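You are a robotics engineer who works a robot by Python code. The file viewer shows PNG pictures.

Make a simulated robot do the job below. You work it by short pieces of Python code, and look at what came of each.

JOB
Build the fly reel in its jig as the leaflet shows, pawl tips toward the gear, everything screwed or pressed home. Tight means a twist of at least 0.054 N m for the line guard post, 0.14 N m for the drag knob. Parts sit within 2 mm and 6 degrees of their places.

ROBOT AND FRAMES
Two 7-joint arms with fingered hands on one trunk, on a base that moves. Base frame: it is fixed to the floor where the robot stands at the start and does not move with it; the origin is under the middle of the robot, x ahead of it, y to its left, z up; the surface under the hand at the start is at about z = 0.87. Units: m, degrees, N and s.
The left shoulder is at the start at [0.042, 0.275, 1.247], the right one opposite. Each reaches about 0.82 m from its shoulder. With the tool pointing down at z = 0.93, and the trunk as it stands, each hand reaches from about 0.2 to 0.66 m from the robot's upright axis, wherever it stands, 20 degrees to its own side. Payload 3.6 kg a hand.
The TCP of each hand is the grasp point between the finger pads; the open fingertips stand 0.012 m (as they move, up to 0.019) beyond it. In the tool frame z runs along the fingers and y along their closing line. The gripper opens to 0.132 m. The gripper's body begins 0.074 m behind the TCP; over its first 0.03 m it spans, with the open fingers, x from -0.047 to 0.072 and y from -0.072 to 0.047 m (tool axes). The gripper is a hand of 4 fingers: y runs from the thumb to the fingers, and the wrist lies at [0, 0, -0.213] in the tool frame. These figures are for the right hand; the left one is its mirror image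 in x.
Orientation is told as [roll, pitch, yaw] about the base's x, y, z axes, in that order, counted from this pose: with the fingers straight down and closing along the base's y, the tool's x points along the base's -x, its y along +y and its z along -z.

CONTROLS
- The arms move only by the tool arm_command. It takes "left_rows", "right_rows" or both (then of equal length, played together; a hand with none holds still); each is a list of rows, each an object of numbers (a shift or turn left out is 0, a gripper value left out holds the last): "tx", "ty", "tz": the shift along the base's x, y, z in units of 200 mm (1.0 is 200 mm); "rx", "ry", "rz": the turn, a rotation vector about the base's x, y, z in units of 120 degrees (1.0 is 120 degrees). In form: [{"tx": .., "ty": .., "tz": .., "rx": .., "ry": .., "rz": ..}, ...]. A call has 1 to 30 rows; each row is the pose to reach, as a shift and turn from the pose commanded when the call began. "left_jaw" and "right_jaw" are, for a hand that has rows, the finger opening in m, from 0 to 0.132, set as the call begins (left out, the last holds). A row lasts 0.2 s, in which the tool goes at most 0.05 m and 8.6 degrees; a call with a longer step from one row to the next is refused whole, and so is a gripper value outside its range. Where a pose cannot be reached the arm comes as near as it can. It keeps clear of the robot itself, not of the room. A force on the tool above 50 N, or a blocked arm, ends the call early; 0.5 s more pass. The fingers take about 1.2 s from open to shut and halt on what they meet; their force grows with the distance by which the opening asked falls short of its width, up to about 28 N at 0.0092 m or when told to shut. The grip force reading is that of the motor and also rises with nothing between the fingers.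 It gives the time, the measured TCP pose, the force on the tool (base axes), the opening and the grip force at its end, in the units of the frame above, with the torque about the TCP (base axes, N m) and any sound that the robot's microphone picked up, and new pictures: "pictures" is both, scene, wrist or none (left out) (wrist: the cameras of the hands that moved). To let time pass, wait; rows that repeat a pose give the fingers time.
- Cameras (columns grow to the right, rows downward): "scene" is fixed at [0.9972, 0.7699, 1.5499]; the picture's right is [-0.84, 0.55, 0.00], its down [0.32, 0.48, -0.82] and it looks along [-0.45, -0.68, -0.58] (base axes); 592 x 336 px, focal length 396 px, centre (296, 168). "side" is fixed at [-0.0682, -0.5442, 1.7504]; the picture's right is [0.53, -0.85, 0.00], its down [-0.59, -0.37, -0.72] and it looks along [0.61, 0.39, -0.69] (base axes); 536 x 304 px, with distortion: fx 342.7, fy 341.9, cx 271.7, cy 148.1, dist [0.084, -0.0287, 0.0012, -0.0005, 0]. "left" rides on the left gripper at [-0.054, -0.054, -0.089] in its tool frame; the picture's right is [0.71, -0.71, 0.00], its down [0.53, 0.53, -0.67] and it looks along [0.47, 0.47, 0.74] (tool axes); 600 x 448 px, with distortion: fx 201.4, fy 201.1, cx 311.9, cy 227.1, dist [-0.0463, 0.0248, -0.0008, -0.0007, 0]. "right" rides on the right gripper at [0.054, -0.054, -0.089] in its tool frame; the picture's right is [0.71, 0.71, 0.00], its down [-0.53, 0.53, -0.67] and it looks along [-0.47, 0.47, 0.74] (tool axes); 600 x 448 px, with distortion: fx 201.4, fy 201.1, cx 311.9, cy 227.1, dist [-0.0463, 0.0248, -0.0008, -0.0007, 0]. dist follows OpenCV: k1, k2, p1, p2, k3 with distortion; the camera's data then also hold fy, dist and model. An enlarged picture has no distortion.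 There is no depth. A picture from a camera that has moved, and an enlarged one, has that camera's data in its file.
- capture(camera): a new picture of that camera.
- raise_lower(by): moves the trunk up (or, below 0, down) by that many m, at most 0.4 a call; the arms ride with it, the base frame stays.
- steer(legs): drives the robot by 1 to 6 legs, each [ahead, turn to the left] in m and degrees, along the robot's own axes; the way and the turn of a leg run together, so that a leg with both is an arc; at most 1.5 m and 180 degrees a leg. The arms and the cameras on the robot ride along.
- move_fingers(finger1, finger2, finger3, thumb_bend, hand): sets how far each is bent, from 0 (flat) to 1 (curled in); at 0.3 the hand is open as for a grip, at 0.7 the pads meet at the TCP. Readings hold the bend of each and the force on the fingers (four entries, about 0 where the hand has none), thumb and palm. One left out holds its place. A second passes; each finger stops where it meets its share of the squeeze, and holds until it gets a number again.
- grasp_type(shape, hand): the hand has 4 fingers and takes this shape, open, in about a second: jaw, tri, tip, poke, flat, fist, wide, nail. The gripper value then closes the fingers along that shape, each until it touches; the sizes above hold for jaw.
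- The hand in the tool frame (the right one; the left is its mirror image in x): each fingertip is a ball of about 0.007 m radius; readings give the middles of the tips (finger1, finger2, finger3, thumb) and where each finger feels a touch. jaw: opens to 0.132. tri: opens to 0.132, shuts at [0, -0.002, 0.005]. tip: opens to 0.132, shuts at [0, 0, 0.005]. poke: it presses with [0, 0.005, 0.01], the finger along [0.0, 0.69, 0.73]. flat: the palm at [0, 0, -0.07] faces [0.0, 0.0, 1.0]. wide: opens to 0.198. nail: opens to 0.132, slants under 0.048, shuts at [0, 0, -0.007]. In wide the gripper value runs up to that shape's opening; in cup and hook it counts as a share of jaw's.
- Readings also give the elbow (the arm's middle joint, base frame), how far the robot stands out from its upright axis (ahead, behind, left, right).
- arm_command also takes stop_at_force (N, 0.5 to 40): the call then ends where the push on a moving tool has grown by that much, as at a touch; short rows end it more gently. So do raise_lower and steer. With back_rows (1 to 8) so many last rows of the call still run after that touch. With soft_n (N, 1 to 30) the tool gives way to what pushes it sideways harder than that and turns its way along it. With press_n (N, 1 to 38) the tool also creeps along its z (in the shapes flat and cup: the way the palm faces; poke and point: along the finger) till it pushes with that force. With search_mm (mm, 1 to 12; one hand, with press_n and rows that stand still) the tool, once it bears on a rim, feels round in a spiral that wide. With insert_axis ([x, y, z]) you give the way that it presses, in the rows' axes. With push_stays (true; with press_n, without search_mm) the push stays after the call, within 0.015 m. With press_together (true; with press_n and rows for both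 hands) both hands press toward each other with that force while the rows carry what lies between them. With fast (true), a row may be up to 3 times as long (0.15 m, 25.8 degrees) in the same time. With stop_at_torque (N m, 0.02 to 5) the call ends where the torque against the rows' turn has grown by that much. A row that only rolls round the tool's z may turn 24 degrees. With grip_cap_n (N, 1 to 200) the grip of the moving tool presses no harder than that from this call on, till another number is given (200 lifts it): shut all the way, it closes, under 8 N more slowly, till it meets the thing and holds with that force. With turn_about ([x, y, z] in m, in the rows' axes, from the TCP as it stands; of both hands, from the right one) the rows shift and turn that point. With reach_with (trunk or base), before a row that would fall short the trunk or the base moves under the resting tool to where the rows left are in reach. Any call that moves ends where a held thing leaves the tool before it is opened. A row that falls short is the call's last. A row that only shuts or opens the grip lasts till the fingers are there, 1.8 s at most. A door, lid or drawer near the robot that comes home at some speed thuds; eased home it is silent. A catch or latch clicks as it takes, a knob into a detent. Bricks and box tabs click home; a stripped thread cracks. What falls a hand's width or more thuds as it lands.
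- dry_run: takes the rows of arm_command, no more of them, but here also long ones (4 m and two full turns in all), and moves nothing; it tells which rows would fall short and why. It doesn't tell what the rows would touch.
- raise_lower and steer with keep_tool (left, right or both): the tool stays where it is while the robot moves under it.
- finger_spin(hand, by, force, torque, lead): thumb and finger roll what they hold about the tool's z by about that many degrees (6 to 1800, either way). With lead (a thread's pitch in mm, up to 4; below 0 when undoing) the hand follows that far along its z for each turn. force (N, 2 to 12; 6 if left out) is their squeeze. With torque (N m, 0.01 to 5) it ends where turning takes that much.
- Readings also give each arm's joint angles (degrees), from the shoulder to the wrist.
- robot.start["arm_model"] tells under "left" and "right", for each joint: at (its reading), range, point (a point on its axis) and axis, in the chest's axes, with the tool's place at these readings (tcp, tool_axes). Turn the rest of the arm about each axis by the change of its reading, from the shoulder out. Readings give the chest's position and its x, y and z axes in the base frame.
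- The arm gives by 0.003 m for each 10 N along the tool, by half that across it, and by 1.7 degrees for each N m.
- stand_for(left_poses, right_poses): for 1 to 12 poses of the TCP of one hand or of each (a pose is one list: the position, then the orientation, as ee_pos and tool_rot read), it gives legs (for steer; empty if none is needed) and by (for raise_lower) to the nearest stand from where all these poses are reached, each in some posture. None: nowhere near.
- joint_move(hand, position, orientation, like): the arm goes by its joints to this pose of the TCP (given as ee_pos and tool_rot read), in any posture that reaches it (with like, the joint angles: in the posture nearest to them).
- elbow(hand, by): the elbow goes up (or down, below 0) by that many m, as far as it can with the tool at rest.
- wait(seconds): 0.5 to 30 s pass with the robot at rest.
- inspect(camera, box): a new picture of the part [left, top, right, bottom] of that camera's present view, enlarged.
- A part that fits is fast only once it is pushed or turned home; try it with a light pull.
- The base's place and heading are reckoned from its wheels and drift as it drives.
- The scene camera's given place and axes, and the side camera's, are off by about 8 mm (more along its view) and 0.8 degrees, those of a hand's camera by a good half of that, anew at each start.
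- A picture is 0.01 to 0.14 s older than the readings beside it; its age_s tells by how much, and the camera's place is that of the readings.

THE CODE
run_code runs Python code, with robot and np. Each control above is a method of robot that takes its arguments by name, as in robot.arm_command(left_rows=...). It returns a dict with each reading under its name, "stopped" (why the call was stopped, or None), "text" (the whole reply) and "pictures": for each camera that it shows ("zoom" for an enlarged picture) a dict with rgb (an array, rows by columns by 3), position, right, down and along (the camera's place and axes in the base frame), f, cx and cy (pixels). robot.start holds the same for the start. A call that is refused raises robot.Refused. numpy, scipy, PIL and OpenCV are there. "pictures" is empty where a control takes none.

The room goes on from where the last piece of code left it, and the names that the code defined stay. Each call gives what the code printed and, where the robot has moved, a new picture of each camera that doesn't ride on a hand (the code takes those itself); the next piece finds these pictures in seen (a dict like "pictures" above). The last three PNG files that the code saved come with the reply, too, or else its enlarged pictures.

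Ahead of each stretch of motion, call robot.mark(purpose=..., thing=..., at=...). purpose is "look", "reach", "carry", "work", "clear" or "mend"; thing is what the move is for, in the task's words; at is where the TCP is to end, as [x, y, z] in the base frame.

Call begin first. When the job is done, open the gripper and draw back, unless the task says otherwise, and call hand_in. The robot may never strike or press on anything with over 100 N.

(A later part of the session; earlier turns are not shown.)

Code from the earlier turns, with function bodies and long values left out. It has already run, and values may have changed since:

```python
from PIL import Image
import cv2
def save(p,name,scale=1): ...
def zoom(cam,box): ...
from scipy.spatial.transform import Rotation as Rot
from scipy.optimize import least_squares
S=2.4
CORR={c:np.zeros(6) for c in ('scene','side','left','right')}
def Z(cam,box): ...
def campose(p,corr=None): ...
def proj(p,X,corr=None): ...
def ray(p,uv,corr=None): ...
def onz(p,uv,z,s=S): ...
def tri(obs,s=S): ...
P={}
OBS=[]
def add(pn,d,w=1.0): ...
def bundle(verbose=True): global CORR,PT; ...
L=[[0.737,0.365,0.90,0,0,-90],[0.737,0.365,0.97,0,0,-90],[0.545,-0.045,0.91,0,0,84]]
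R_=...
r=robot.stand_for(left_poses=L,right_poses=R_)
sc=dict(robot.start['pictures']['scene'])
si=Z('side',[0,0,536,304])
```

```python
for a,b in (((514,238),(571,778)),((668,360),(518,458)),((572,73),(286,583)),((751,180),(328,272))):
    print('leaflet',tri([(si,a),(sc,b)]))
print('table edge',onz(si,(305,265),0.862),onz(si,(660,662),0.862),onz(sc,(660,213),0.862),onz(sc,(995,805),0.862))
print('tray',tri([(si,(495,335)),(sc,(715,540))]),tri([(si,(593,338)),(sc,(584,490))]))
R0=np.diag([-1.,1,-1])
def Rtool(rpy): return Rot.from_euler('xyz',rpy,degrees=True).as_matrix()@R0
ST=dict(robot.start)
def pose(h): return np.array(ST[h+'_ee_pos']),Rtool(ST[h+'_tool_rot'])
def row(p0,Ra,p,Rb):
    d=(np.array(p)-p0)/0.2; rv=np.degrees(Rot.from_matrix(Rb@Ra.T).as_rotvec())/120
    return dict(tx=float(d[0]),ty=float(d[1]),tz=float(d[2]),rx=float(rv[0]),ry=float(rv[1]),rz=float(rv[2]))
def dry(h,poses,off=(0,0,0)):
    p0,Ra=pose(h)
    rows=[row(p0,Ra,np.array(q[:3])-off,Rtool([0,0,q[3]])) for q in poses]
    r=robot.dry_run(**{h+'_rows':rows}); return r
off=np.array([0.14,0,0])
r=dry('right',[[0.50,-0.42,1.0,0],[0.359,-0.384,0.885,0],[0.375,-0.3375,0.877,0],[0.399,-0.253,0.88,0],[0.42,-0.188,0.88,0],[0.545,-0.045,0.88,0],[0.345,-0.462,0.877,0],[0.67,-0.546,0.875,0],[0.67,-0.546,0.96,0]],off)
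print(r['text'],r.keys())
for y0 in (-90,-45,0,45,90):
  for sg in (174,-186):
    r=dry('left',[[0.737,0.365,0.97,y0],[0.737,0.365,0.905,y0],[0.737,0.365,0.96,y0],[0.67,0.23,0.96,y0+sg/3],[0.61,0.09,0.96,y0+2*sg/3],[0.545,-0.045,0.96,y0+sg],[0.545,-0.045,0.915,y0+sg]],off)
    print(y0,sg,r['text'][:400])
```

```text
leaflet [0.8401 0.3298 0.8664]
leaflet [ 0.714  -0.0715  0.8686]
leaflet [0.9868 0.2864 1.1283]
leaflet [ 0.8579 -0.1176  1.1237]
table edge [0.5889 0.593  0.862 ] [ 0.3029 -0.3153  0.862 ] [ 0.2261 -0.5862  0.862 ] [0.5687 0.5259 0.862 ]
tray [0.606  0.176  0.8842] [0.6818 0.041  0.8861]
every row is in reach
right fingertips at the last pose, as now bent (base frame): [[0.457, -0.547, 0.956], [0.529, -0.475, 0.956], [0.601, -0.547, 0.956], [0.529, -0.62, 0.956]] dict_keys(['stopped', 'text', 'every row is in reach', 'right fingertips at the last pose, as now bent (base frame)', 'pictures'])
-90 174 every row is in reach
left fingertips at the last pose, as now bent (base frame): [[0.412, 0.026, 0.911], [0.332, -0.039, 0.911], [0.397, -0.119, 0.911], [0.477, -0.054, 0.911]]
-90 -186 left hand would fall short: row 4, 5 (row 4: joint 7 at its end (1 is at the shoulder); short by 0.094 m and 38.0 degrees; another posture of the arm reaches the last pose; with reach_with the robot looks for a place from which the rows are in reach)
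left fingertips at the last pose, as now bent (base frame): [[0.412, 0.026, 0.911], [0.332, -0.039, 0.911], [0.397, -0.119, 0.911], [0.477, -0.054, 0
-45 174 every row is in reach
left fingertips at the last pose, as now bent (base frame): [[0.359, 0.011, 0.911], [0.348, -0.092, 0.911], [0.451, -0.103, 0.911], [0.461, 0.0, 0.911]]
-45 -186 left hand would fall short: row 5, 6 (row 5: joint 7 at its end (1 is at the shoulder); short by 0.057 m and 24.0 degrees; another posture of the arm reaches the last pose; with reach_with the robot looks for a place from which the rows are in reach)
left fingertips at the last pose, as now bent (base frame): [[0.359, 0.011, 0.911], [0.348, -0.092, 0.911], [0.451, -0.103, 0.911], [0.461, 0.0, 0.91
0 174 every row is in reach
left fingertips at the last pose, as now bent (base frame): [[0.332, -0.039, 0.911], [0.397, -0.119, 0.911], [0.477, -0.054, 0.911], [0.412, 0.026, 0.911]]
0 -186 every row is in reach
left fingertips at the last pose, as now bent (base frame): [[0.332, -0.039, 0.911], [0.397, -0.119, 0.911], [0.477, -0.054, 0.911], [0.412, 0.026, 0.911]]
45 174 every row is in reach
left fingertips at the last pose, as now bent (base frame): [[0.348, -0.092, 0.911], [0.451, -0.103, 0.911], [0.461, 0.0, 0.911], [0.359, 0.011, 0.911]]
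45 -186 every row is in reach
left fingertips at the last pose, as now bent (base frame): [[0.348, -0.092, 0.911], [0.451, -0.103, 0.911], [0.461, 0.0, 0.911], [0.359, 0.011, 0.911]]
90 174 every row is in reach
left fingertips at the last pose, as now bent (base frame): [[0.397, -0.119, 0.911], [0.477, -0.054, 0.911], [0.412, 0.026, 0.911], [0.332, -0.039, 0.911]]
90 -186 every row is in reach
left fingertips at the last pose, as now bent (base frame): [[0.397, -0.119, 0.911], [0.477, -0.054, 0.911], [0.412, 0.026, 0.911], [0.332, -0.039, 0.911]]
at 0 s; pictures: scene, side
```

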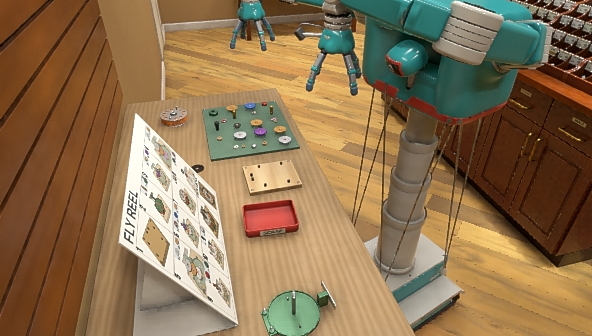

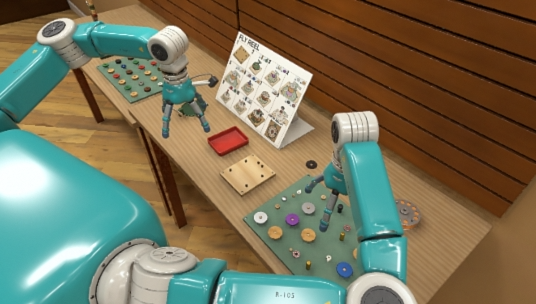

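```python
LF=[tri([(si,a),(sc,b)]) for a,b in (((572,73),(286,583)),((751,180),(328,272)),((514,238),(571,778)))]
def rectify(pics,o,ex,ey,W,H):
    xs,ys=np.meshgrid((np.arange(W)+.5)/W,(np.arange(H)+.5)/H)
    X=o+xs[...,None]*ex+ys[...,None]*ey
    out=np.zeros((H,W,3),np.uint8)
    for p in pics:
        uv=proj(p,X)-0.5; h,w=p['rgb'].shape[:2]
        m=(uv[...,0]>1)&(uv[...,0]<w-2)&(uv[...,1]>1)&(uv[...,1]<h-2)
        im=cv2.remap(p['rgb'],uv[...,0].astype('f4'),uv[...,1].astype('f4'),cv2.INTER_CUBIC); out[m]=im[m]
    return out
pics=[Z('side',[x,y,x+60,y+34]) for x in (208,260) for y in (28,58,88,118)]
ex=LF[1]-LF[0];ey=LF[2]-LF[0]
im=rectify(pics,LF[0],ex,ey,1800,1290); Image.fromarray(im).save('a.png')
im=rectify(pics,LF[0]+ex*0.48+ey*0.66,ex*0.52,ey*0.34,1500,700); Image.fromarray(im).save('b.png')
```

```text
at 0 s; pictures: a.png, b.png
```

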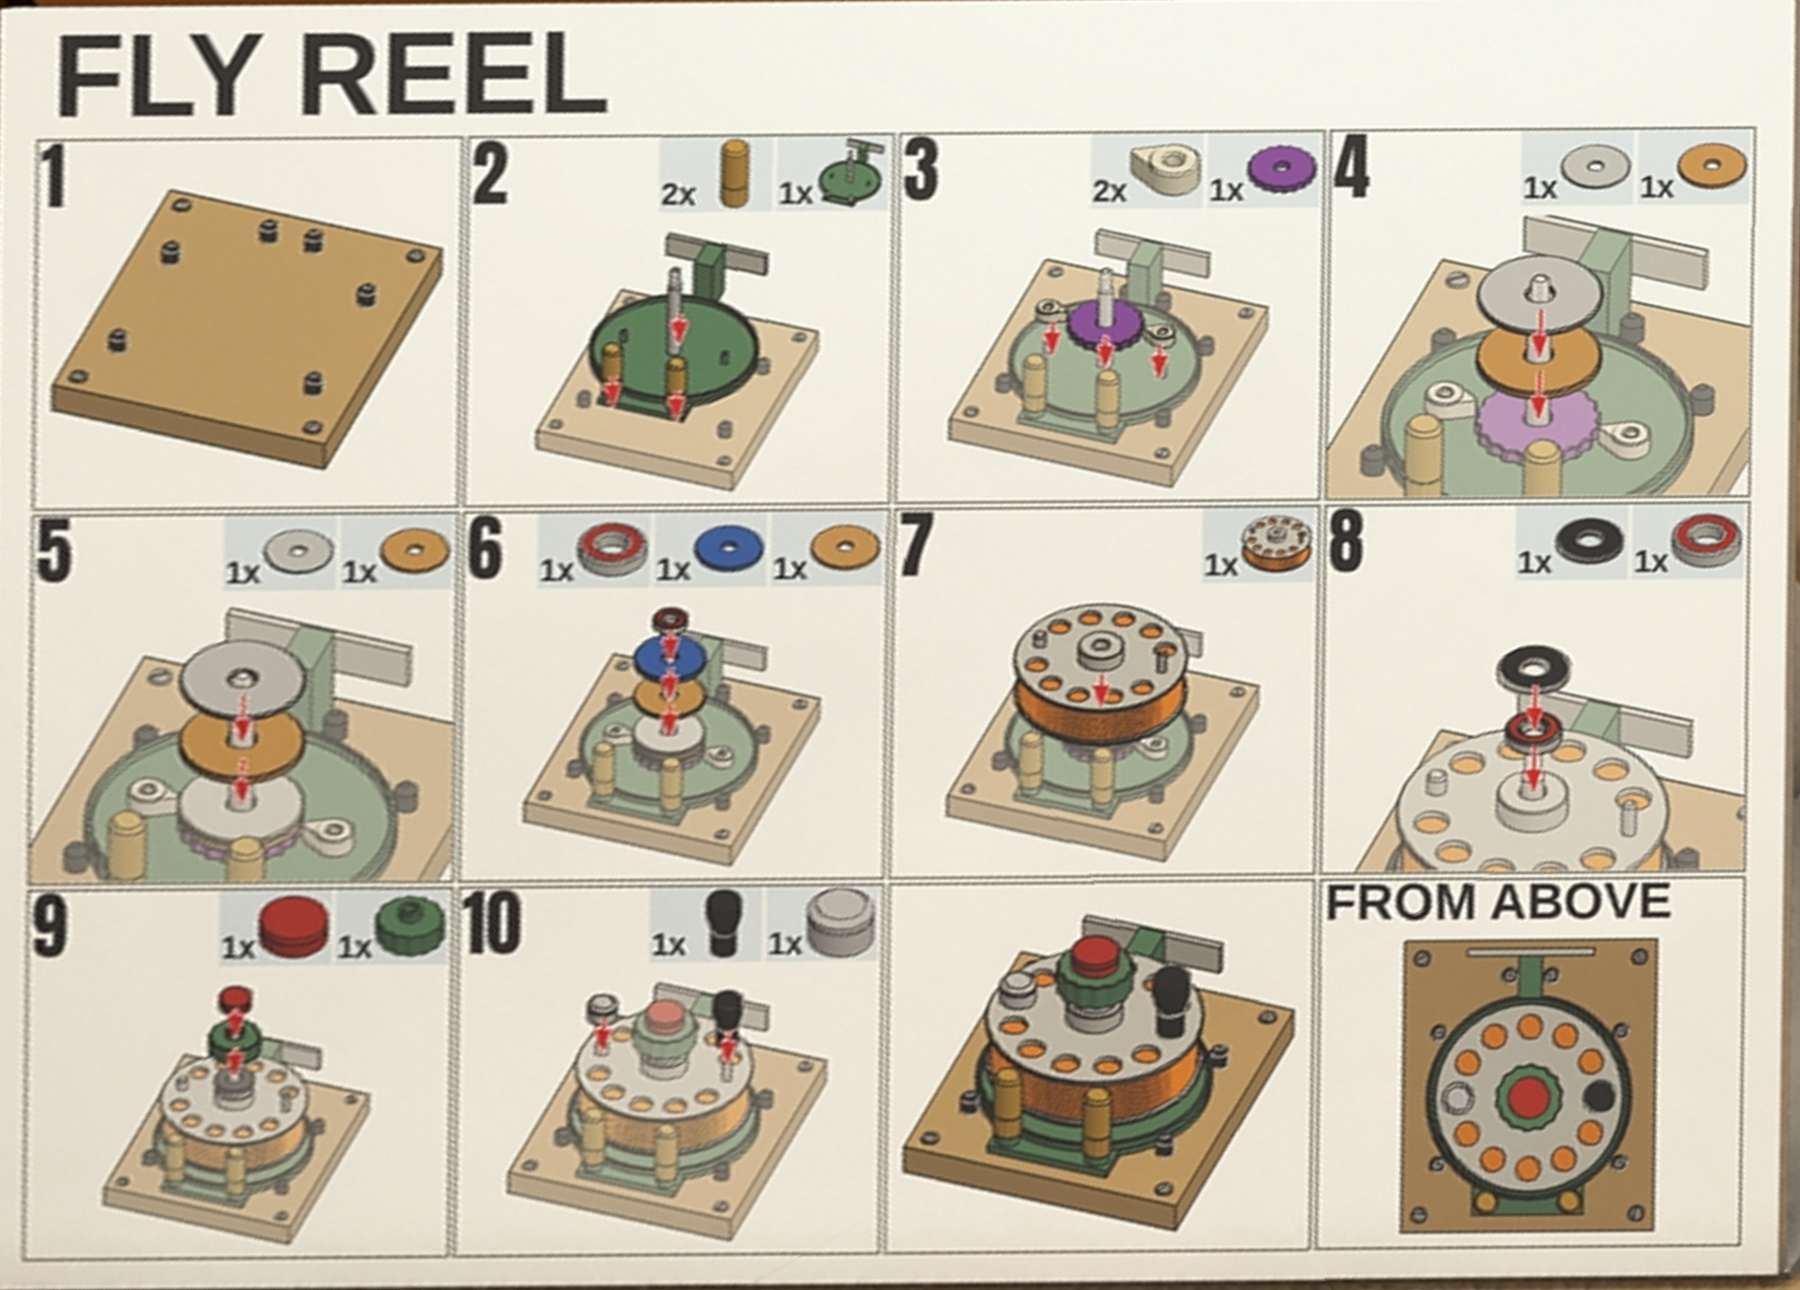

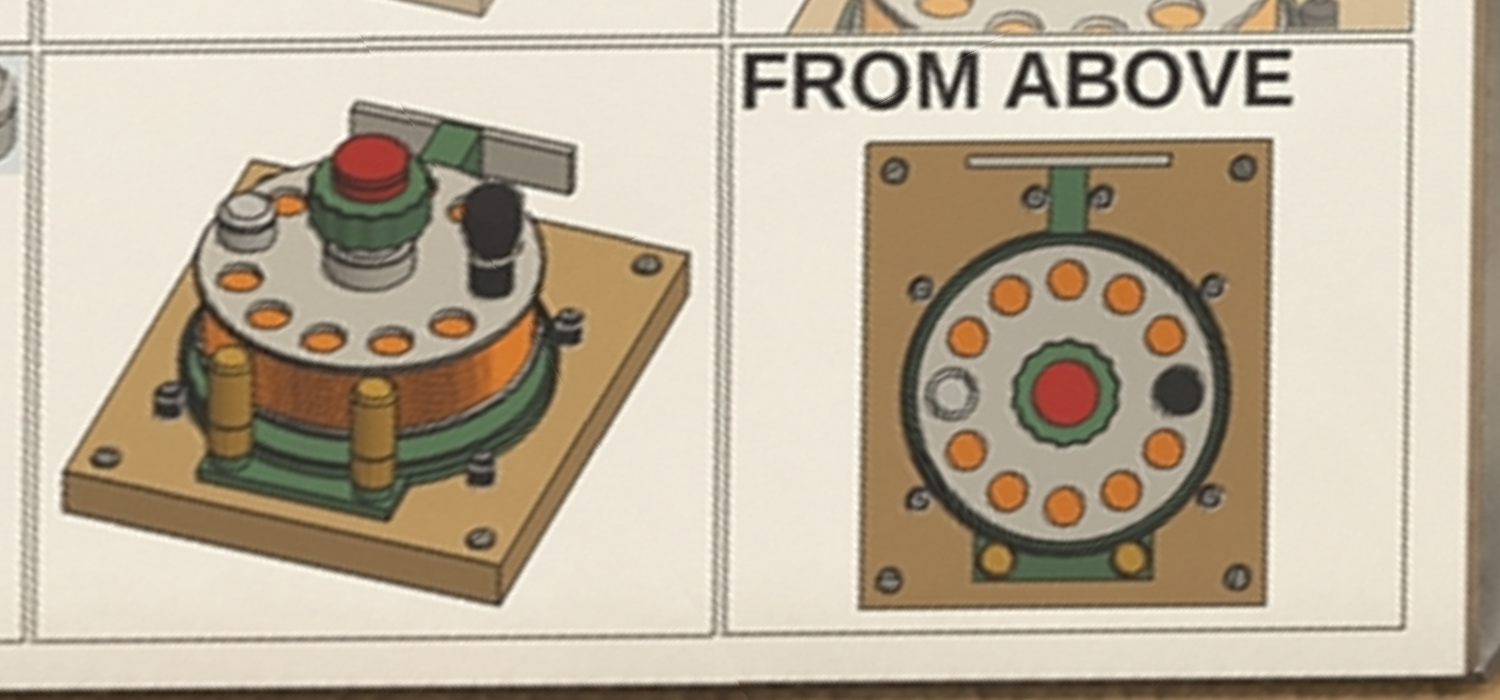

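```python
def wid(p,X,px,s=S):
    o,R=campose(p); return px/s/p['f']*((X-o)@R[:,2])*1000
def zat(p,X,uv,s=S):
    o,d=ray(p,np.array(uv)/s); t=((X-o)[:2]@d[:2])/(d[:2]@d[:2]); return (o+d*t)[2]
p=P['sc_mat']
for k,px in dict(post1=40,knob=113,cap=66,handle=61,bear1=67,black=90,steel1=154,cork1=149,gear=151,blue=134,cw=61,pawl1=44).items(): print(k,round(wid(p,PT[k],px),1))
print('post base',zat(p,PT['post1'],(951,226)),'handle base',zat(p,PT['handle'],(301,418)))
p=P['sc_frame']; print('frame',wid(p,PT['f_sp']-[0,0,.06],700),'spindle',wid(p,PT['f_sp']-[0,0,.03],55),'thread',wid(p,PT['f_sp'],42),'pin',wid(p,PT['f_pw1'],26),'stud',wid(p,PT['f_s1'],32),'boss',wid(p,PT['f_s1'],72))
print('floor z',zat(p,PT['f_sp'],(660,508)),'shoulder',zat(p,PT['f_sp'],(660,289)),'boss top',zat(p,PT['f_s1'],(277,492)),'pin base',zat(p,PT['f_pw2'],(746,693)))
p=P['sc_spool']; print('spool',wid(p,PT['spool'],552),'hub',wid(p,PT['spool'],146),'hole',wid(p,PT['spool'],53))
def mosaic(items,name,cols=3,s=1.0):
    ims=[cv2.resize(p['rgb'] if isinstance(p,dict) else p,None,fx=s,fy=s,interpolation=cv2.INTER_CUBIC) for p in items]
    H=max(i.shape[0] for i in ims);W=max(i.shape[1] for i in ims)
    out=np.zeros((H*((len(ims)+cols-1)//cols),W*cols,3),np.uint8)
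    for n,i in enumerate(ims): out[n//cols*H:n//cols*H+i.shape[0],n%cols*W:n%cols*W+i.shape[1]]=i
    Image.fromarray(out).save(name)
BASE={}
def look(cam,X,half):
    "enlarged picture round a 3D point; half = half height of view in m"
    p=dict(robot.capture(camera=cam)['pictures'][cam]); p['cam']=cam; BASE[cam]=p
    o,R=campose(p); uv=proj(p,np.array(X)); r=half/((np.array(X)-o)@R[:,2])*p['f']; h,w=p['rgb'].shape[:2]
    a=w/h
    b=[max(0,uv[0]-r*a),max(0,uv[1]-r),min(w,uv[0]+r*a),min(h,uv[1]+r)]
    return Z(cam,[float(round(v,1)) for v in b])
zs=[look('scene',PT[k]-[0,0,dz],0.022) for k,dz in (('post1',.015),('knob',.007),('cap',.003),('handle',.015),('bear1',0),('black',0.003),('pawl1',0),('pawl2',0),('cw',.003),('gear',.003),('steel1',.003),('cork1',.003))]
print([z['f'] for z in zs])
mosaic(zs,'a.png',3)
```

```text
post1 12.1
knob 34.3
cap 21.0
handle 17.2
bear1 19.9
black 25.8
steel1 41.7
cork1 42.0
gear 42.1
blue 41.9
cw 16.2
pawl1 13.4
post base 0.8700346797379748 handle base 0.8690210225815381
frame 103.81339019440595 spindle 7.975616304766401 thread 5.952137853797057 pin 3.9662223804962258 stud 4.709863040895988 boss 10.597191842015972
floor z 0.8638322757379565 shoulder 0.9155019580354897 boss top 0.8677793644948655 pin base 0.8652760567448555
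spool 98.06496534605243 hub 25.937472718339958 hole 9.415657904602861
[6341.1, 6341.1, 6341.1, 6341.1, 6341.1, 6341.1, 6341.1, 6341.1, 6341.1, 6341.1, 6341.1, 6341.1]
at 0 s; pictures: a.png
```

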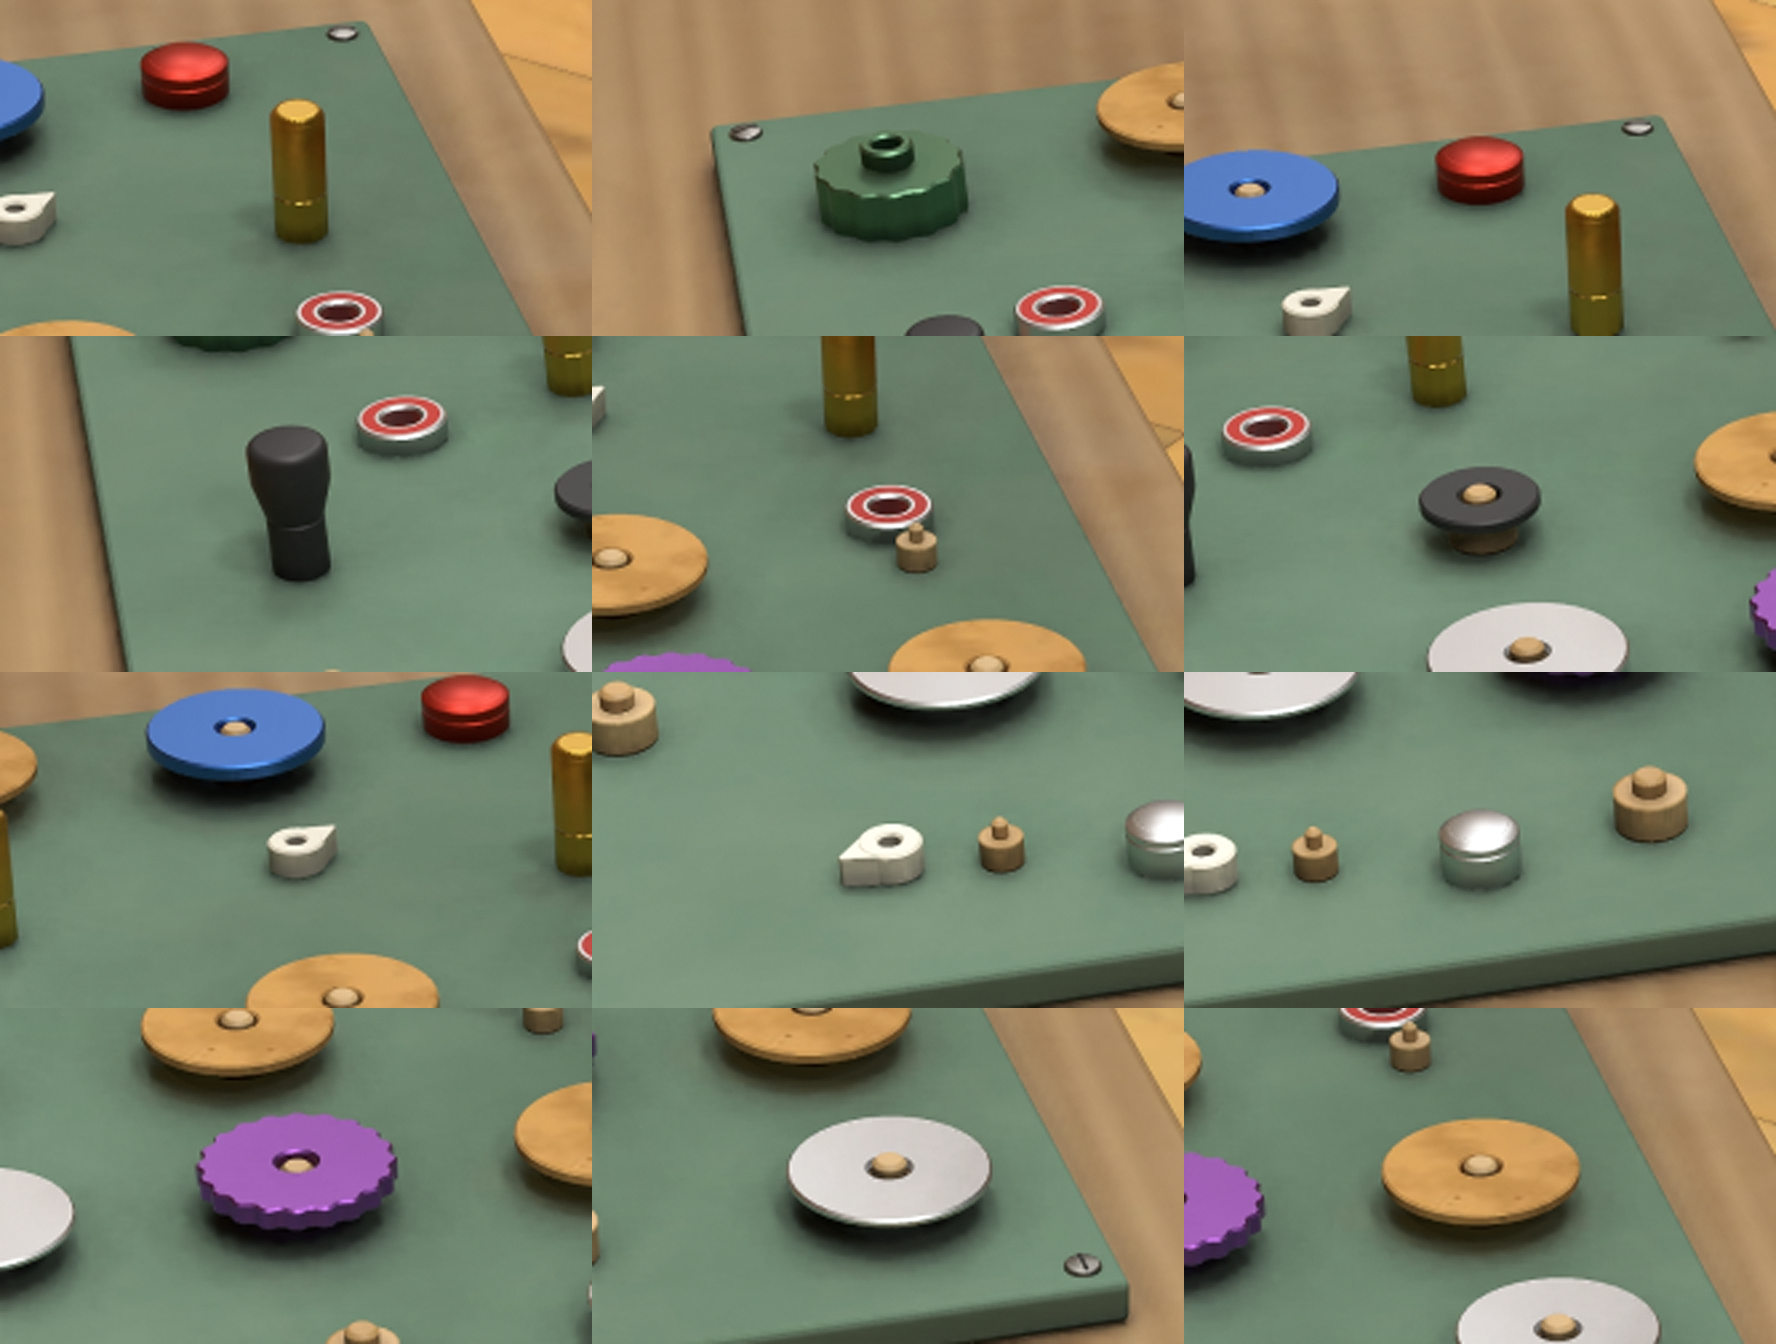

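```python
LOG=[]
def upd(r,show=None):
    for k,v in r.items():
        if k not in('pictures','text'): ST[k]=v
    LOG.append(r['text'])
    if show:
        h=show
        print('t',r.get('time'),'stop:',r.get('stopped'),'| pos',ST[h+'_ee_pos'],'rot',ST[h+'_tool_rot'],'F',ST[h+'_contact_force'],'T',ST[h+'_ft_torque'],'gap',ST[h+'_finger_gap'],'grip',ST[h+'_finger_force'],'ff',ST[h+'_finger forces'])
        std=('time','left_','right_','trunk travel','robot x','stands out','chest ')
        for l in r['text'].split('\n'):
            if not l.startswith(std) or 'touch' in l or 'mean' in l: print('   >',l)
    return r
robot.mark(purpose='reach',thing='reel frame',at=[0.737,0.365,0.905])
r=upd(robot.steer(legs=[[0.14,0]])); print(r['text'])
```

```text
time: 1.9
left_ee_pos: [0.5579, 0.0409, 1.1645]
left_tool_rot: [0.0, 0.0, -0.2]
left_contact_force: [-1.4, 0.4, -0.4]
left_ft_torque: [-0.02, -0.02, 0.0]
left_finger_gap: 0.1321
left_finger_force: 0.0
left_shape: jaw
left_bend: [0.3, 0.3, 0.3, 0.3]
left_finger forces: [0.0, 0.0, 0.1, 0.0, 0.0, 0.0]
left_fingertips: [[-0.0732, -0.0003, 0.0058], [-0.0001, 0.0739, 0.0047], [0.0732, -0.0005, 0.0049], [-0.0001, -0.0731, 0.0049]]
left_joint angles: [101.7, 34.6, -68.2, 91.9, -74.3, 97.4, -9.7]
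left_elbow: [0.4842, 0.3188, 1.332]
right_ee_pos: [0.5404, -0.4202, 1.1343]
right_tool_rot: [-0.1, 0.0, -0.1]
right_contact_force: [0.2, 0.5, 1.2]
right_ft_torque: [0.01, -0.01, 0.0]
right_finger_gap: 0.132
right_finger_force: 0.2
right_shape: jaw
right_bend: [0.3, 0.3, 0.3, 0.3]
right_finger forces: [0.0, 0.0, 0.0, 0.0, 0.1, 0.0]
right_fingertips: [[0.0723, 0.0002, 0.0046], [-0.0006, 0.0721, 0.005], [-0.0725, 0.0, 0.0053], [0.0003, -0.0727, 0.005]]
right_joint angles: [53.4, 82.2, -28.8, 107.0, -82.3, 109.4, 128.4]
right_elbow: [0.3096, -0.5651, 1.2485]
trunk travel left (down, up): [-0.5, 0.176]
robot x, y, heading: [0.1389, 0.0018, -0.1]
stands out: [0.497, 0.258, 0.377, 0.633]
chest position: [0.144, -0.0002, 1.2223]
chest axes: [[0.9999, -0.0024, -0.0101], [0.0024, 1.0, 0.0], [0.0101, 0.0, 0.9999]]
at 2 s; pictures: scene, side
```

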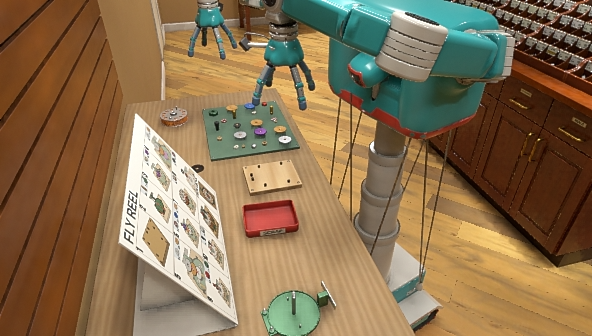

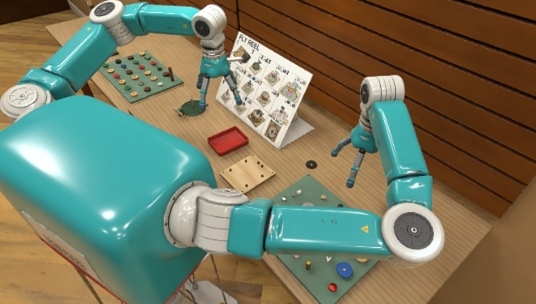

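```python
for h in('left','right'):
    p=robot.capture(camera=h)['pictures'][h]
    p0,Ra=pose(h); print(h,(p['position']-p0)@Ra, Ra.T@np.array([p['right'],p['down'],p['along']]).T)
    q=robot.start['pictures'].get(h)
print((P['r_mat']['position']-np.array(robot.start['right_ee_pos']))@Rtool(robot.start['right_tool_rot']),(P['l_jig']['position']-np.array(robot.start['left_ee_pos']))@Rtool(robot.start['left_tool_rot']))
P['l1']=Z('left',[0,0,600,448]);P['r1']=Z('right',[0,0,600,448])
save(P['l1'],'a.png',S);save(P['r1'],'b.png',S)
P['si_frame2']=look('side',PT['f_sp']-[0,0,.04],0.07);save(P['si_frame2'],'c.png',S)
```

```text
left [-0.0539 -0.053  -0.0879] [[ 0.7062  0.5262  0.4735]
 [-0.708   0.5256  0.4718]
 [-0.0006 -0.6686  0.7436]]
right [ 0.0532 -0.0543 -0.0885] [[ 0.7059 -0.528  -0.4722]
 [ 0.7083  0.5233  0.4739]
 [-0.0031 -0.6688  0.7433]]
[ 0.0542 -0.0548 -0.0887] [-0.0544 -0.0554 -0.0896]
at 2 s; pictures: a.png, b.png, c.png
```

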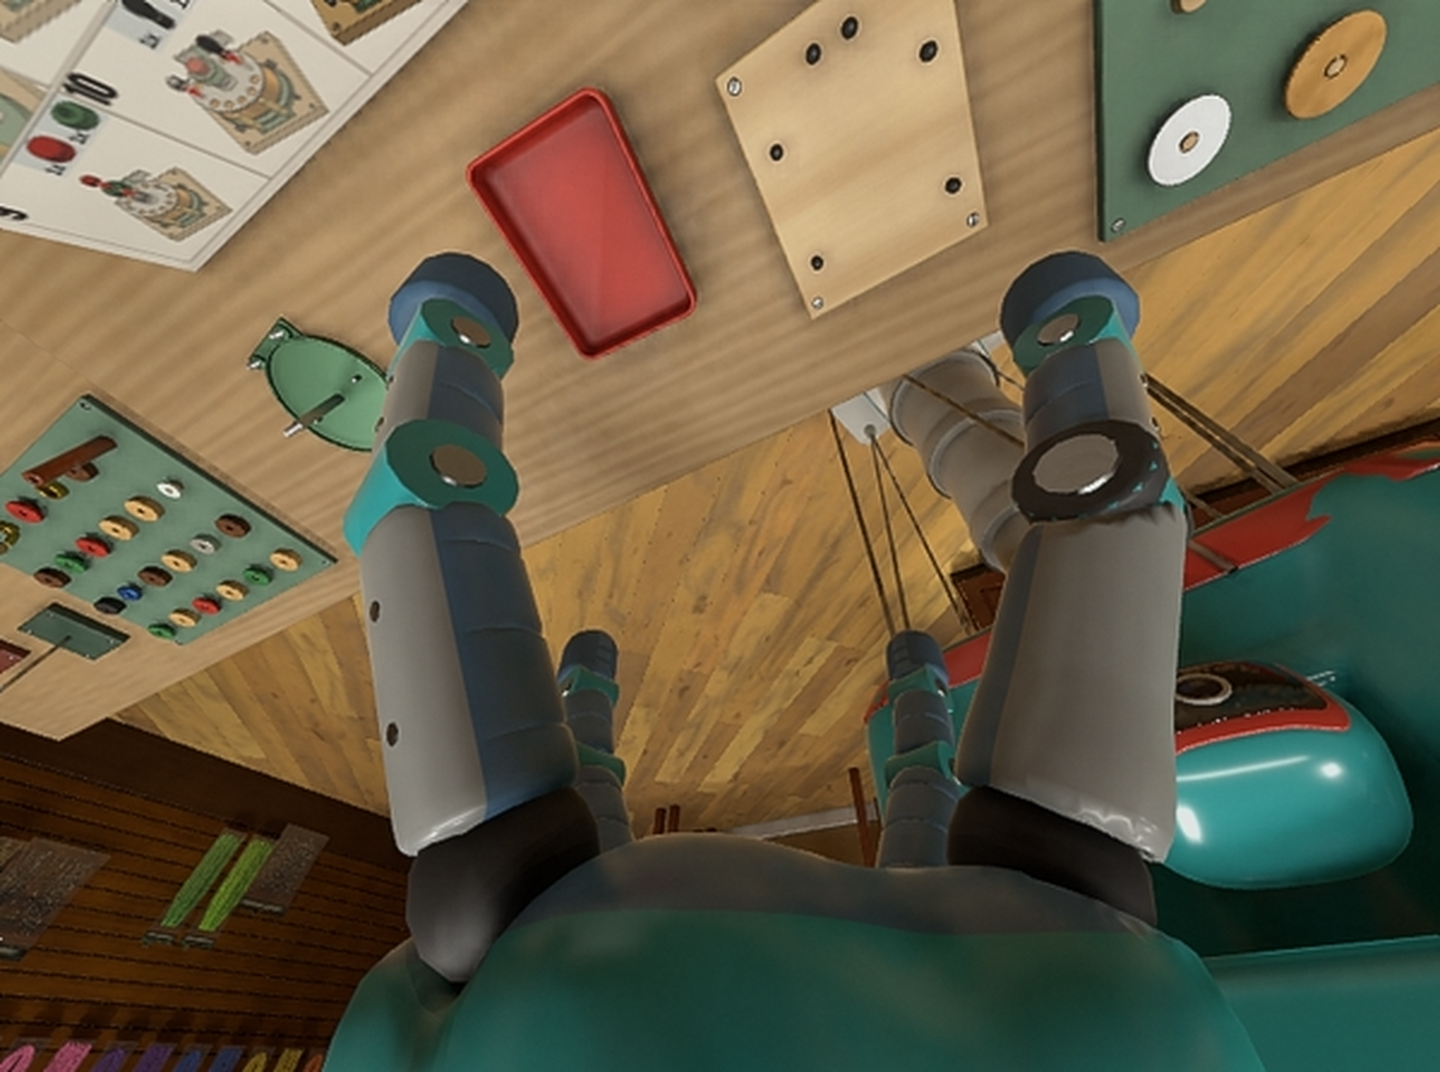

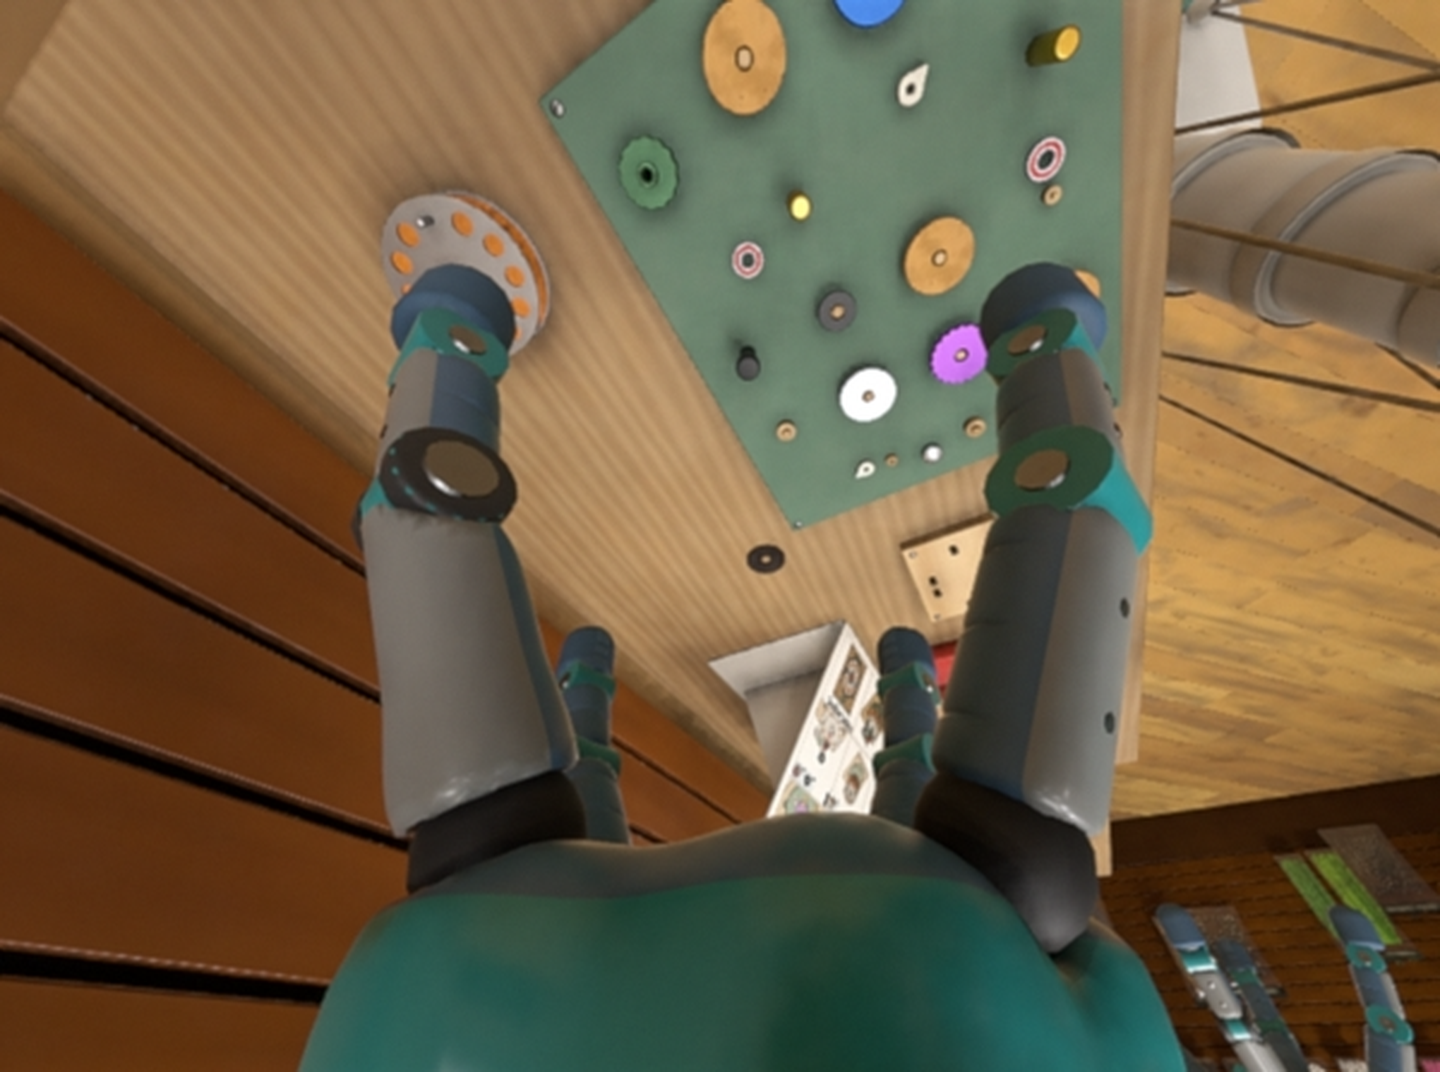

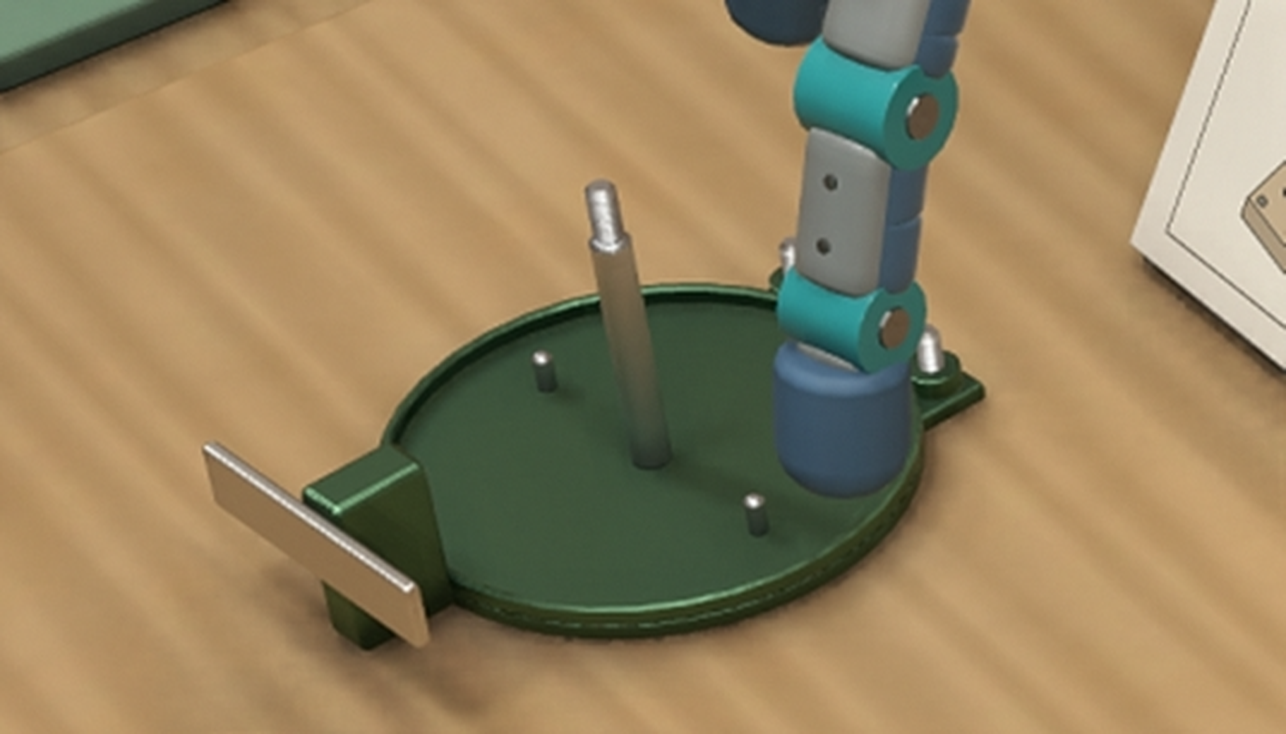

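```python
for a,b in(('l_jig','l1'),('r_mat','r1')):
    Ra=np.array([P[a][k] for k in('right','down','along')]).T;Rb=np.array([P[b][k] for k in('right','down','along')]).T
    print(P[a]['position'],P[b]['position'],P[b]['position']-P[a]['position'],np.degrees(Rot.from_matrix(Rb@Ra.T).as_rotvec()))
add('l1',dict(J3=(734,87),J2=(818,302),J1=(972,220),mA=(1118,225),steel1=(1189,141),cork1=(1337,66),p3=(776,152),p2=(817,262),p1=(953,185),p6=(928,50),p5=(850,27),p4=(813,53),f_sp=(289,432),f_pw1=(353,380),f_s1=(275,334),f_s2=(252,365)))
add('r1',dict(mC=(557,107),mB=(798,524),cork3=(744,58),knob=(647,175),pawl1=(910,89),post1=(1067,42),post2=(800,207),bear1=(1046,159),bear2=(747,260),cork2=(939,258),black=(837,312),gear=(961,355),steel2=(868,396),handle=(748,367),pawl2=(866,469),cw=(932,454),J4=(913,555)))
add('si_frame2',dict(f_sp=(600,189),f_pw1=(754,500),f_pw2=(541,357),f_s1=(929,333),f_ft1=(412,588),f_ft2=(210,446)))
bundle()
```

```text
[ 0.4708 -0.0119  1.2531] [ 0.6116 -0.0123  1.2524] [ 0.1408 -0.0004 -0.0007] [-0.0513  0.0737 -0.1255]
[ 0.3465 -0.4724  1.2234] [ 0.4871 -0.4743  1.2229] [ 0.1406 -0.0019 -0.0005] [ 0.0534  0.0348 -0.1812]
rms 0.5459294746242438
scene [-4.0895 -0.091  11.3979] [ 0.2162  0.1452 -0.8365]
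side [-1.0008 -2.1887 -5.7951] [-0.2364 -0.3037  0.4345]
left [-3.8468 -2.144  -0.0877] [-0.4705 -0.2825 -0.0209]
right [ 2.8739 -0.4758 -1.7622] [ 0.4117 -0.2453  0.3361]
mA [ 0.3959 -0.1478  0.8717]
mB [ 0.6517 -0.228   0.8689]
mC [ 0.5494 -0.5502  0.8662]
mD [ 0.2939 -0.4678  0.8704]
steel1 [ 0.4166 -0.188   0.8815]
steel2 [ 0.5259 -0.2935  0.8798]
gear [ 0.4611 -0.273   0.8821]
cork1 [ 0.3961 -0.2527  0.882 ]
cork2 [ 0.4404 -0.3378  0.8807]
cork3 [ 0.4642 -0.4885  0.8791]
blue [ 0.3991 -0.4676  0.8804]
black [ 0.5052 -0.3582  0.8802]
post1 [ 0.3552 -0.3827  0.9015]
post2 [ 0.4848 -0.4234  0.8997]
bear1 [ 0.3713 -0.3365  0.8752]
bear2 [ 0.5266 -0.4225  0.8729]
pawl1 [ 0.4098 -0.4172  0.8757]
pawl2 [ 0.5665 -0.2378  0.8757]
knob [ 0.5357 -0.4951  0.8841]
cap [ 0.3412 -0.4608  0.8773]
handle [ 0.5694 -0.3795  0.898 ]
cw [ 0.5178 -0.2124  0.8787]
spool [ 0.6656 -0.5454  0.8894]
J1 [ 0.4698 -0.0799  0.8755]
J2 [0.503  0.0249 0.8761]
J3 [ 0.6267 -0.0142  0.8746]
J4 [ 0.5937 -0.119   0.874 ]
p1 [ 0.4968 -0.0793  0.8833]
p2 [0.5245 0.0081 0.8836]
p3 [ 0.5879 -0.0122  0.8826]
p4 [ 0.6044 -0.0545  0.8822]
p5 [ 0.598  -0.0744  0.8823]
p6 [ 0.5604 -0.0992  0.8824]
f_sp [0.7357 0.3641 0.9287]
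f_pw1 [0.7289 0.3323 0.873 ]
f_pw2 [0.7415 0.3973 0.8732]
f_s1 [0.7828 0.3337 0.8775]
f_s2 [0.7907 0.375  0.8774]
f_ft1 [0.6572 0.348  0.8936]
f_ft2 [0.6691 0.4095 0.8938]
at 2 s; pictures: none, as the robot has not moved
```

```python
from scipy.sparse import lil_matrix
STO={}   # per-station pose offsets (base axes)
def Z(cam,box):
    p=dict(zoom(cam,box)); p['cam']=cam
    if cam in('left','right'): p['st']=(cam,ST['time']); p['tool']=pose(cam)
    return p
for n in('r_mat','l_frame','l_jig'): P[n]['st']=(P[n]['cam'],0.0)
for n in('r1','l1'): P[n]['st']=(P[n]['cam'],1.9)
def campose(p,corr=None,sto=None):
    c=(corr or CORR)[p['cam']]
    if '_R' not in p:
        R=np.array([p['right'],p['down'],p['along']]).T
        U,_,Vt=np.linalg.svd(R); p['_R']=U@Vt
    R=p['_R']; o=np.array(p['position'])+R@c[:3]; R=R@cv2.Rodrigues(np.array(c[3:],float))[0]
    s=(STO if sto is None else sto).get(p.get('st'))
    if s is not None: o=o+s[:3]; R=cv2.Rodrigues(np.array(s[3:],float))[0]@R
    return o,R
def proj2(p,X,o,R):
    Y=(X-o)@R; return np.stack([p['f']*Y[...,0]/Y[...,2]+p['cx'],p['f']*Y[...,1]/Y[...,2]+p['cy']],-1)
LEVEL=[('mA','mB','mC','mD'),('J1','J2','J3','J4'),('p1','p2','p3','p4','p5','p6'),('steel1','steel2','gear','cork1','cork2','cork3','blue','black'),('f_pw1','f_pw2'),('f_s1','f_s2'),('post1','post2'),('bear1','bear2'),('pawl1','pawl2')]
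VERT=[]
def bundle(verbose=True,show=()):
    global CORR,PT,STO
    cnt={}
    for o in OBS: cnt.setdefault(o[1],set()).add(P[o[0]].get('st',P[o[0]]['cam']))
    names=[k for k in cnt if len(cnt[k])>1]; idx={k:i for i,k in enumerate(names)}
    X0=np.array([PT[k] if k in PT else tri([(P[o[0]],o[2]) for o in OBS if o[1]==k],1) for k in names])
    cams=list(CORR); G={}
    for pn,k,uv,w in OBS:
        if k in idx: G.setdefault(pn,[]).append((idx[k],uv,w))
    G={pn:(np.array([a[0] for a in v]),np.array([a[1] for a in v]),np.array([a[2] for a in v])) for pn,v in G.items()}
    sts=list(dict.fromkeys(P[pn]['st'] for pn in G if 'st' in P[pn])); n0=24+6*len(sts)
    def unpack(x): return {c:x[6*i:6*i+6] for i,c in enumerate(cams)},{s:x[24+6*i:30+6*i] for i,s in enumerate(sts)},x[n0:].reshape(-1,3)
    lev=[[idx[k] for k in g if k in idx] for g in LEVEL]; ver=[(idx[a],idx[b]) for a,b in VERT if a in idx and b in idx]
    def res(x,pat=False):
        c,s,X=unpack(x); r=[];dep=[]
        for pn,(ii,uv,w) in G.items():
            p=P[pn]; o,R=campose(p,c,s)
            dpt=(X[ii]-o)@R[:,2]; sig=np.hypot(0.5/w,0.00008*p['f']/dpt)
            r.append(((proj2(p,X[ii],o,R)-uv)/sig[:,None]).ravel())
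            if pat:
                b=list(range(6*cams.index(p['cam']),6*cams.index(p['cam'])+6))
                if 'st' in p: b+=list(range(24+6*sts.index(p['st']),30+6*sts.index(p['st'])))
                for i in ii: dep+=[b+[n0+3*i,n0+3*i+1,n0+3*i+2]]*2
        for j,n in enumerate(cams):
            sg=(0.008,0.014) if n in('scene','side') else (0.003,0.007)
            r+=[c[n][:3]/sg[0],c[n][3:]/sg[1]]; dep+=[[6*j+q] for q in range(6)]
        for j,n in enumerate(sts):
            sg=np.array([.0015,.0015,.0005,.001,.001,.003]) if n[1]==0 else np.array([.0005]*3+[.001]*3)
            r.append(s[n]/sg); dep+=[[24+6*j+q] for q in range(6)]
        for g in lev:
            if len(g)>1: r.append((X[g,2]-X[g,2].mean())/0.0002); dep+=[[n0+3*i+2 for i in g]]*len(g)
        for a,b in ver: r.append((X[a,:2]-X[b,:2])/0.0001); dep+=[[n0+3*a,n0+3*b],[n0+3*a+1,n0+3*b+1]]
        return dep if pat else np.concatenate(r)
    x0=np.r_[np.concatenate([CORR[c] for c in cams]),np.concatenate([STO.get(s,np.zeros(6)) for s in sts]),X0.ravel()]
    dep=res(x0,True); sp=lil_matrix((len(dep),len(x0)),dtype=int)
    for i,d in enumerate(dep): sp[i,d]=1
    from scipy.optimize._numdiff import approx_derivative,group_columns
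    grp=group_columns(sp); x=x0
    for it in range(8):
        f=res(x); J=approx_derivative(res,x,method='2-point',abs_step=1e-7,sparsity=(sp,grp),f0=f).toarray()
        w=1/np.sqrt(1+(f/2)**2); H=J.T@(J*w[:,None]); dx=-np.linalg.solve(H,J.T@(w*f)); x=x+dx
        if abs(dx).max()<1e-5: break
    f=res(x); sd=np.sqrt(np.diag(np.linalg.inv(H)))
    c,s,X=unpack(x); CORR={k:v.copy() for k,v in c.items()}; STO.update({k:v.copy() for k,v in s.items()}); PT.update(dict(zip(names,X)))
    if verbose:
        print('rms',np.sqrt(np.mean(f**2)).round(2))
        i=0
        for pn,(ii,uv,w) in G.items():
            e=np.linalg.norm(f[i:i+2*len(ii)].reshape(-1,2),axis=1); i+=2*len(ii)
            for a,b in zip(ii,e):
                if b>3.5: print('  outlier',pn,names[a],round(b,1))
        for j,k in enumerate(cams): print(k,(CORR[k][:3]*1000).round(2),np.degrees(CORR[k][3:]).round(2),'sd',(sd[6*j:6*j+3]*1000).round(1))
        for k in sts[-4:]: print(k,(STO[k][:3]*1000).round(2),np.degrees(STO[k][3:]).round(2))
        for k in (names if show=='all' else show): print(k,PT[k],(sd[n0+3*idx[k]:n0+3*idx[k]+3]*1000).round(1))
bundle(show='all')
```

```text
rms 0.52
scene [ 4.02  1.91 12.14] [ 0.28 -0.44 -0.37] sd [4.2 3.  5.1]
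side [-2.88  0.63 -7.25] [-0.04 -0.07 -0.11] sd [3.4 3.3 4.2]
left [-2.92 -2.2  -0.34] [ 0.1  -0.31 -0.19] sd [2.3 2.2 2.2]
right [ 0.9  0.3 -1.9] [ 0.33 -0.38 -0.23] sd [2.4 2.3 2.2]
('right', 0.0) [ 0.23 -1.14  0.08] [-0.01 -0.   -0.06]
('left', 0.0) [-0.1   0.57 -0.83] [-0.06  0.04  0.1 ]
('left', 1.9) [ 0.1  -0.04  0.77] [ 0.06 -0.04 -0.01]
('right', 1.9) [-0.06  0.12 -0.04] [0.   0.   0.01]
mA [ 0.3988 -0.1511  0.8704] [2.3 2.3 2.8]
mB [ 0.655  -0.2307  0.8704] [2.3 2.3 2.8]
mC [ 0.5542 -0.5521  0.8703] [2.5 2.7 2.8]
mD [ 0.2981 -0.472   0.8704] [2.6 2.6 2.8]
steel1 [ 0.4198 -0.1909  0.8811] [2.2 2.2 2.7]
steel2 [ 0.5293 -0.2965  0.8812] [2.2 2.2 2.7]
gear [ 0.4644 -0.2763  0.8815] [2.2 2.2 2.7]
cork1 [ 0.3994 -0.256   0.8813] [2.3 2.3 2.7]
cork2 [ 0.444  -0.3412  0.8813] [2.3 2.3 2.7]
cork3 [ 0.4685 -0.4916  0.8813] [2.4 2.5 2.7]
blue [ 0.4033 -0.4713  0.8813] [2.4 2.5 2.7]
black [ 0.5089 -0.3614  0.8813] [2.3 2.3 2.7]
post1 [ 0.3588 -0.3862  0.9014] [2.4 2.4 2.7]
post2 [ 0.4885 -0.4265  0.9014] [2.3 2.4 2.7]
bear1 [ 0.3749 -0.3402  0.875 ] [2.3 2.3 2.7]
bear2 [ 0.5306 -0.4257  0.8749] [2.3 2.4 2.7]
pawl1 [ 0.4138 -0.4207  0.8765] [2.4 2.4 2.7]
pawl2 [ 0.5698 -0.2407  0.8765] [2.2 2.2 2.7]
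knob [ 0.5399 -0.4979  0.8869] [2.4 2.5 2.7]
cap [ 0.3454 -0.4647  0.8778] [2.5 2.5 2.8]
handle [ 0.573  -0.3824  0.9   ] [2.3 2.3 2.7]
cw [ 0.521  -0.2154  0.879 ] [2.2 2.2 2.7]
spool [ 0.67   -0.5483  0.8936] [2.6 2.7 2.7]
J1 [ 0.4726 -0.0827  0.8745] [2.2 2.3 2.7]
J2 [0.5054 0.0223 0.8745] [2.3 2.4 2.7]
J3 [ 0.6295 -0.0165  0.8745] [2.3 2.4 2.7]
J4 [ 0.5967 -0.1215  0.8745] [2.3 2.2 2.7]
p1 [ 0.4997 -0.082   0.8823] [2.2 2.3 2.7]
p2 [0.527  0.0057 0.8823] [2.3 2.4 2.7]
p3 [ 0.5906 -0.0145  0.8823] [2.3 2.4 2.7]
p4 [ 0.6072 -0.0569  0.8823] [2.3 2.3 2.7]
p5 [ 0.6009 -0.0768  0.8823] [2.3 2.3 2.7]
p6 [ 0.5633 -0.1018  0.8823] [2.2 2.3 2.7]
f_sp [0.7368 0.3632 0.9272] [3.  3.4 2.7]
f_pw1 [0.7306 0.3309 0.8716] [3.  3.3 2.8]
f_pw2 [0.7429 0.396  0.8715] [3.1 3.6 2.8]
f_s1 [0.7844 0.3325 0.8765] [3.  3.4 2.8]
f_s2 [0.7922 0.3739 0.8764] [3.1 3.5 2.8]
f_ft1 [0.6586 0.3465 0.8914] [2.9 3.3 2.8]
f_ft2 [0.6703 0.4082 0.8913] [3.  3.6 2.8]
at 2 s; pictures: none, as the robot has not moved
```

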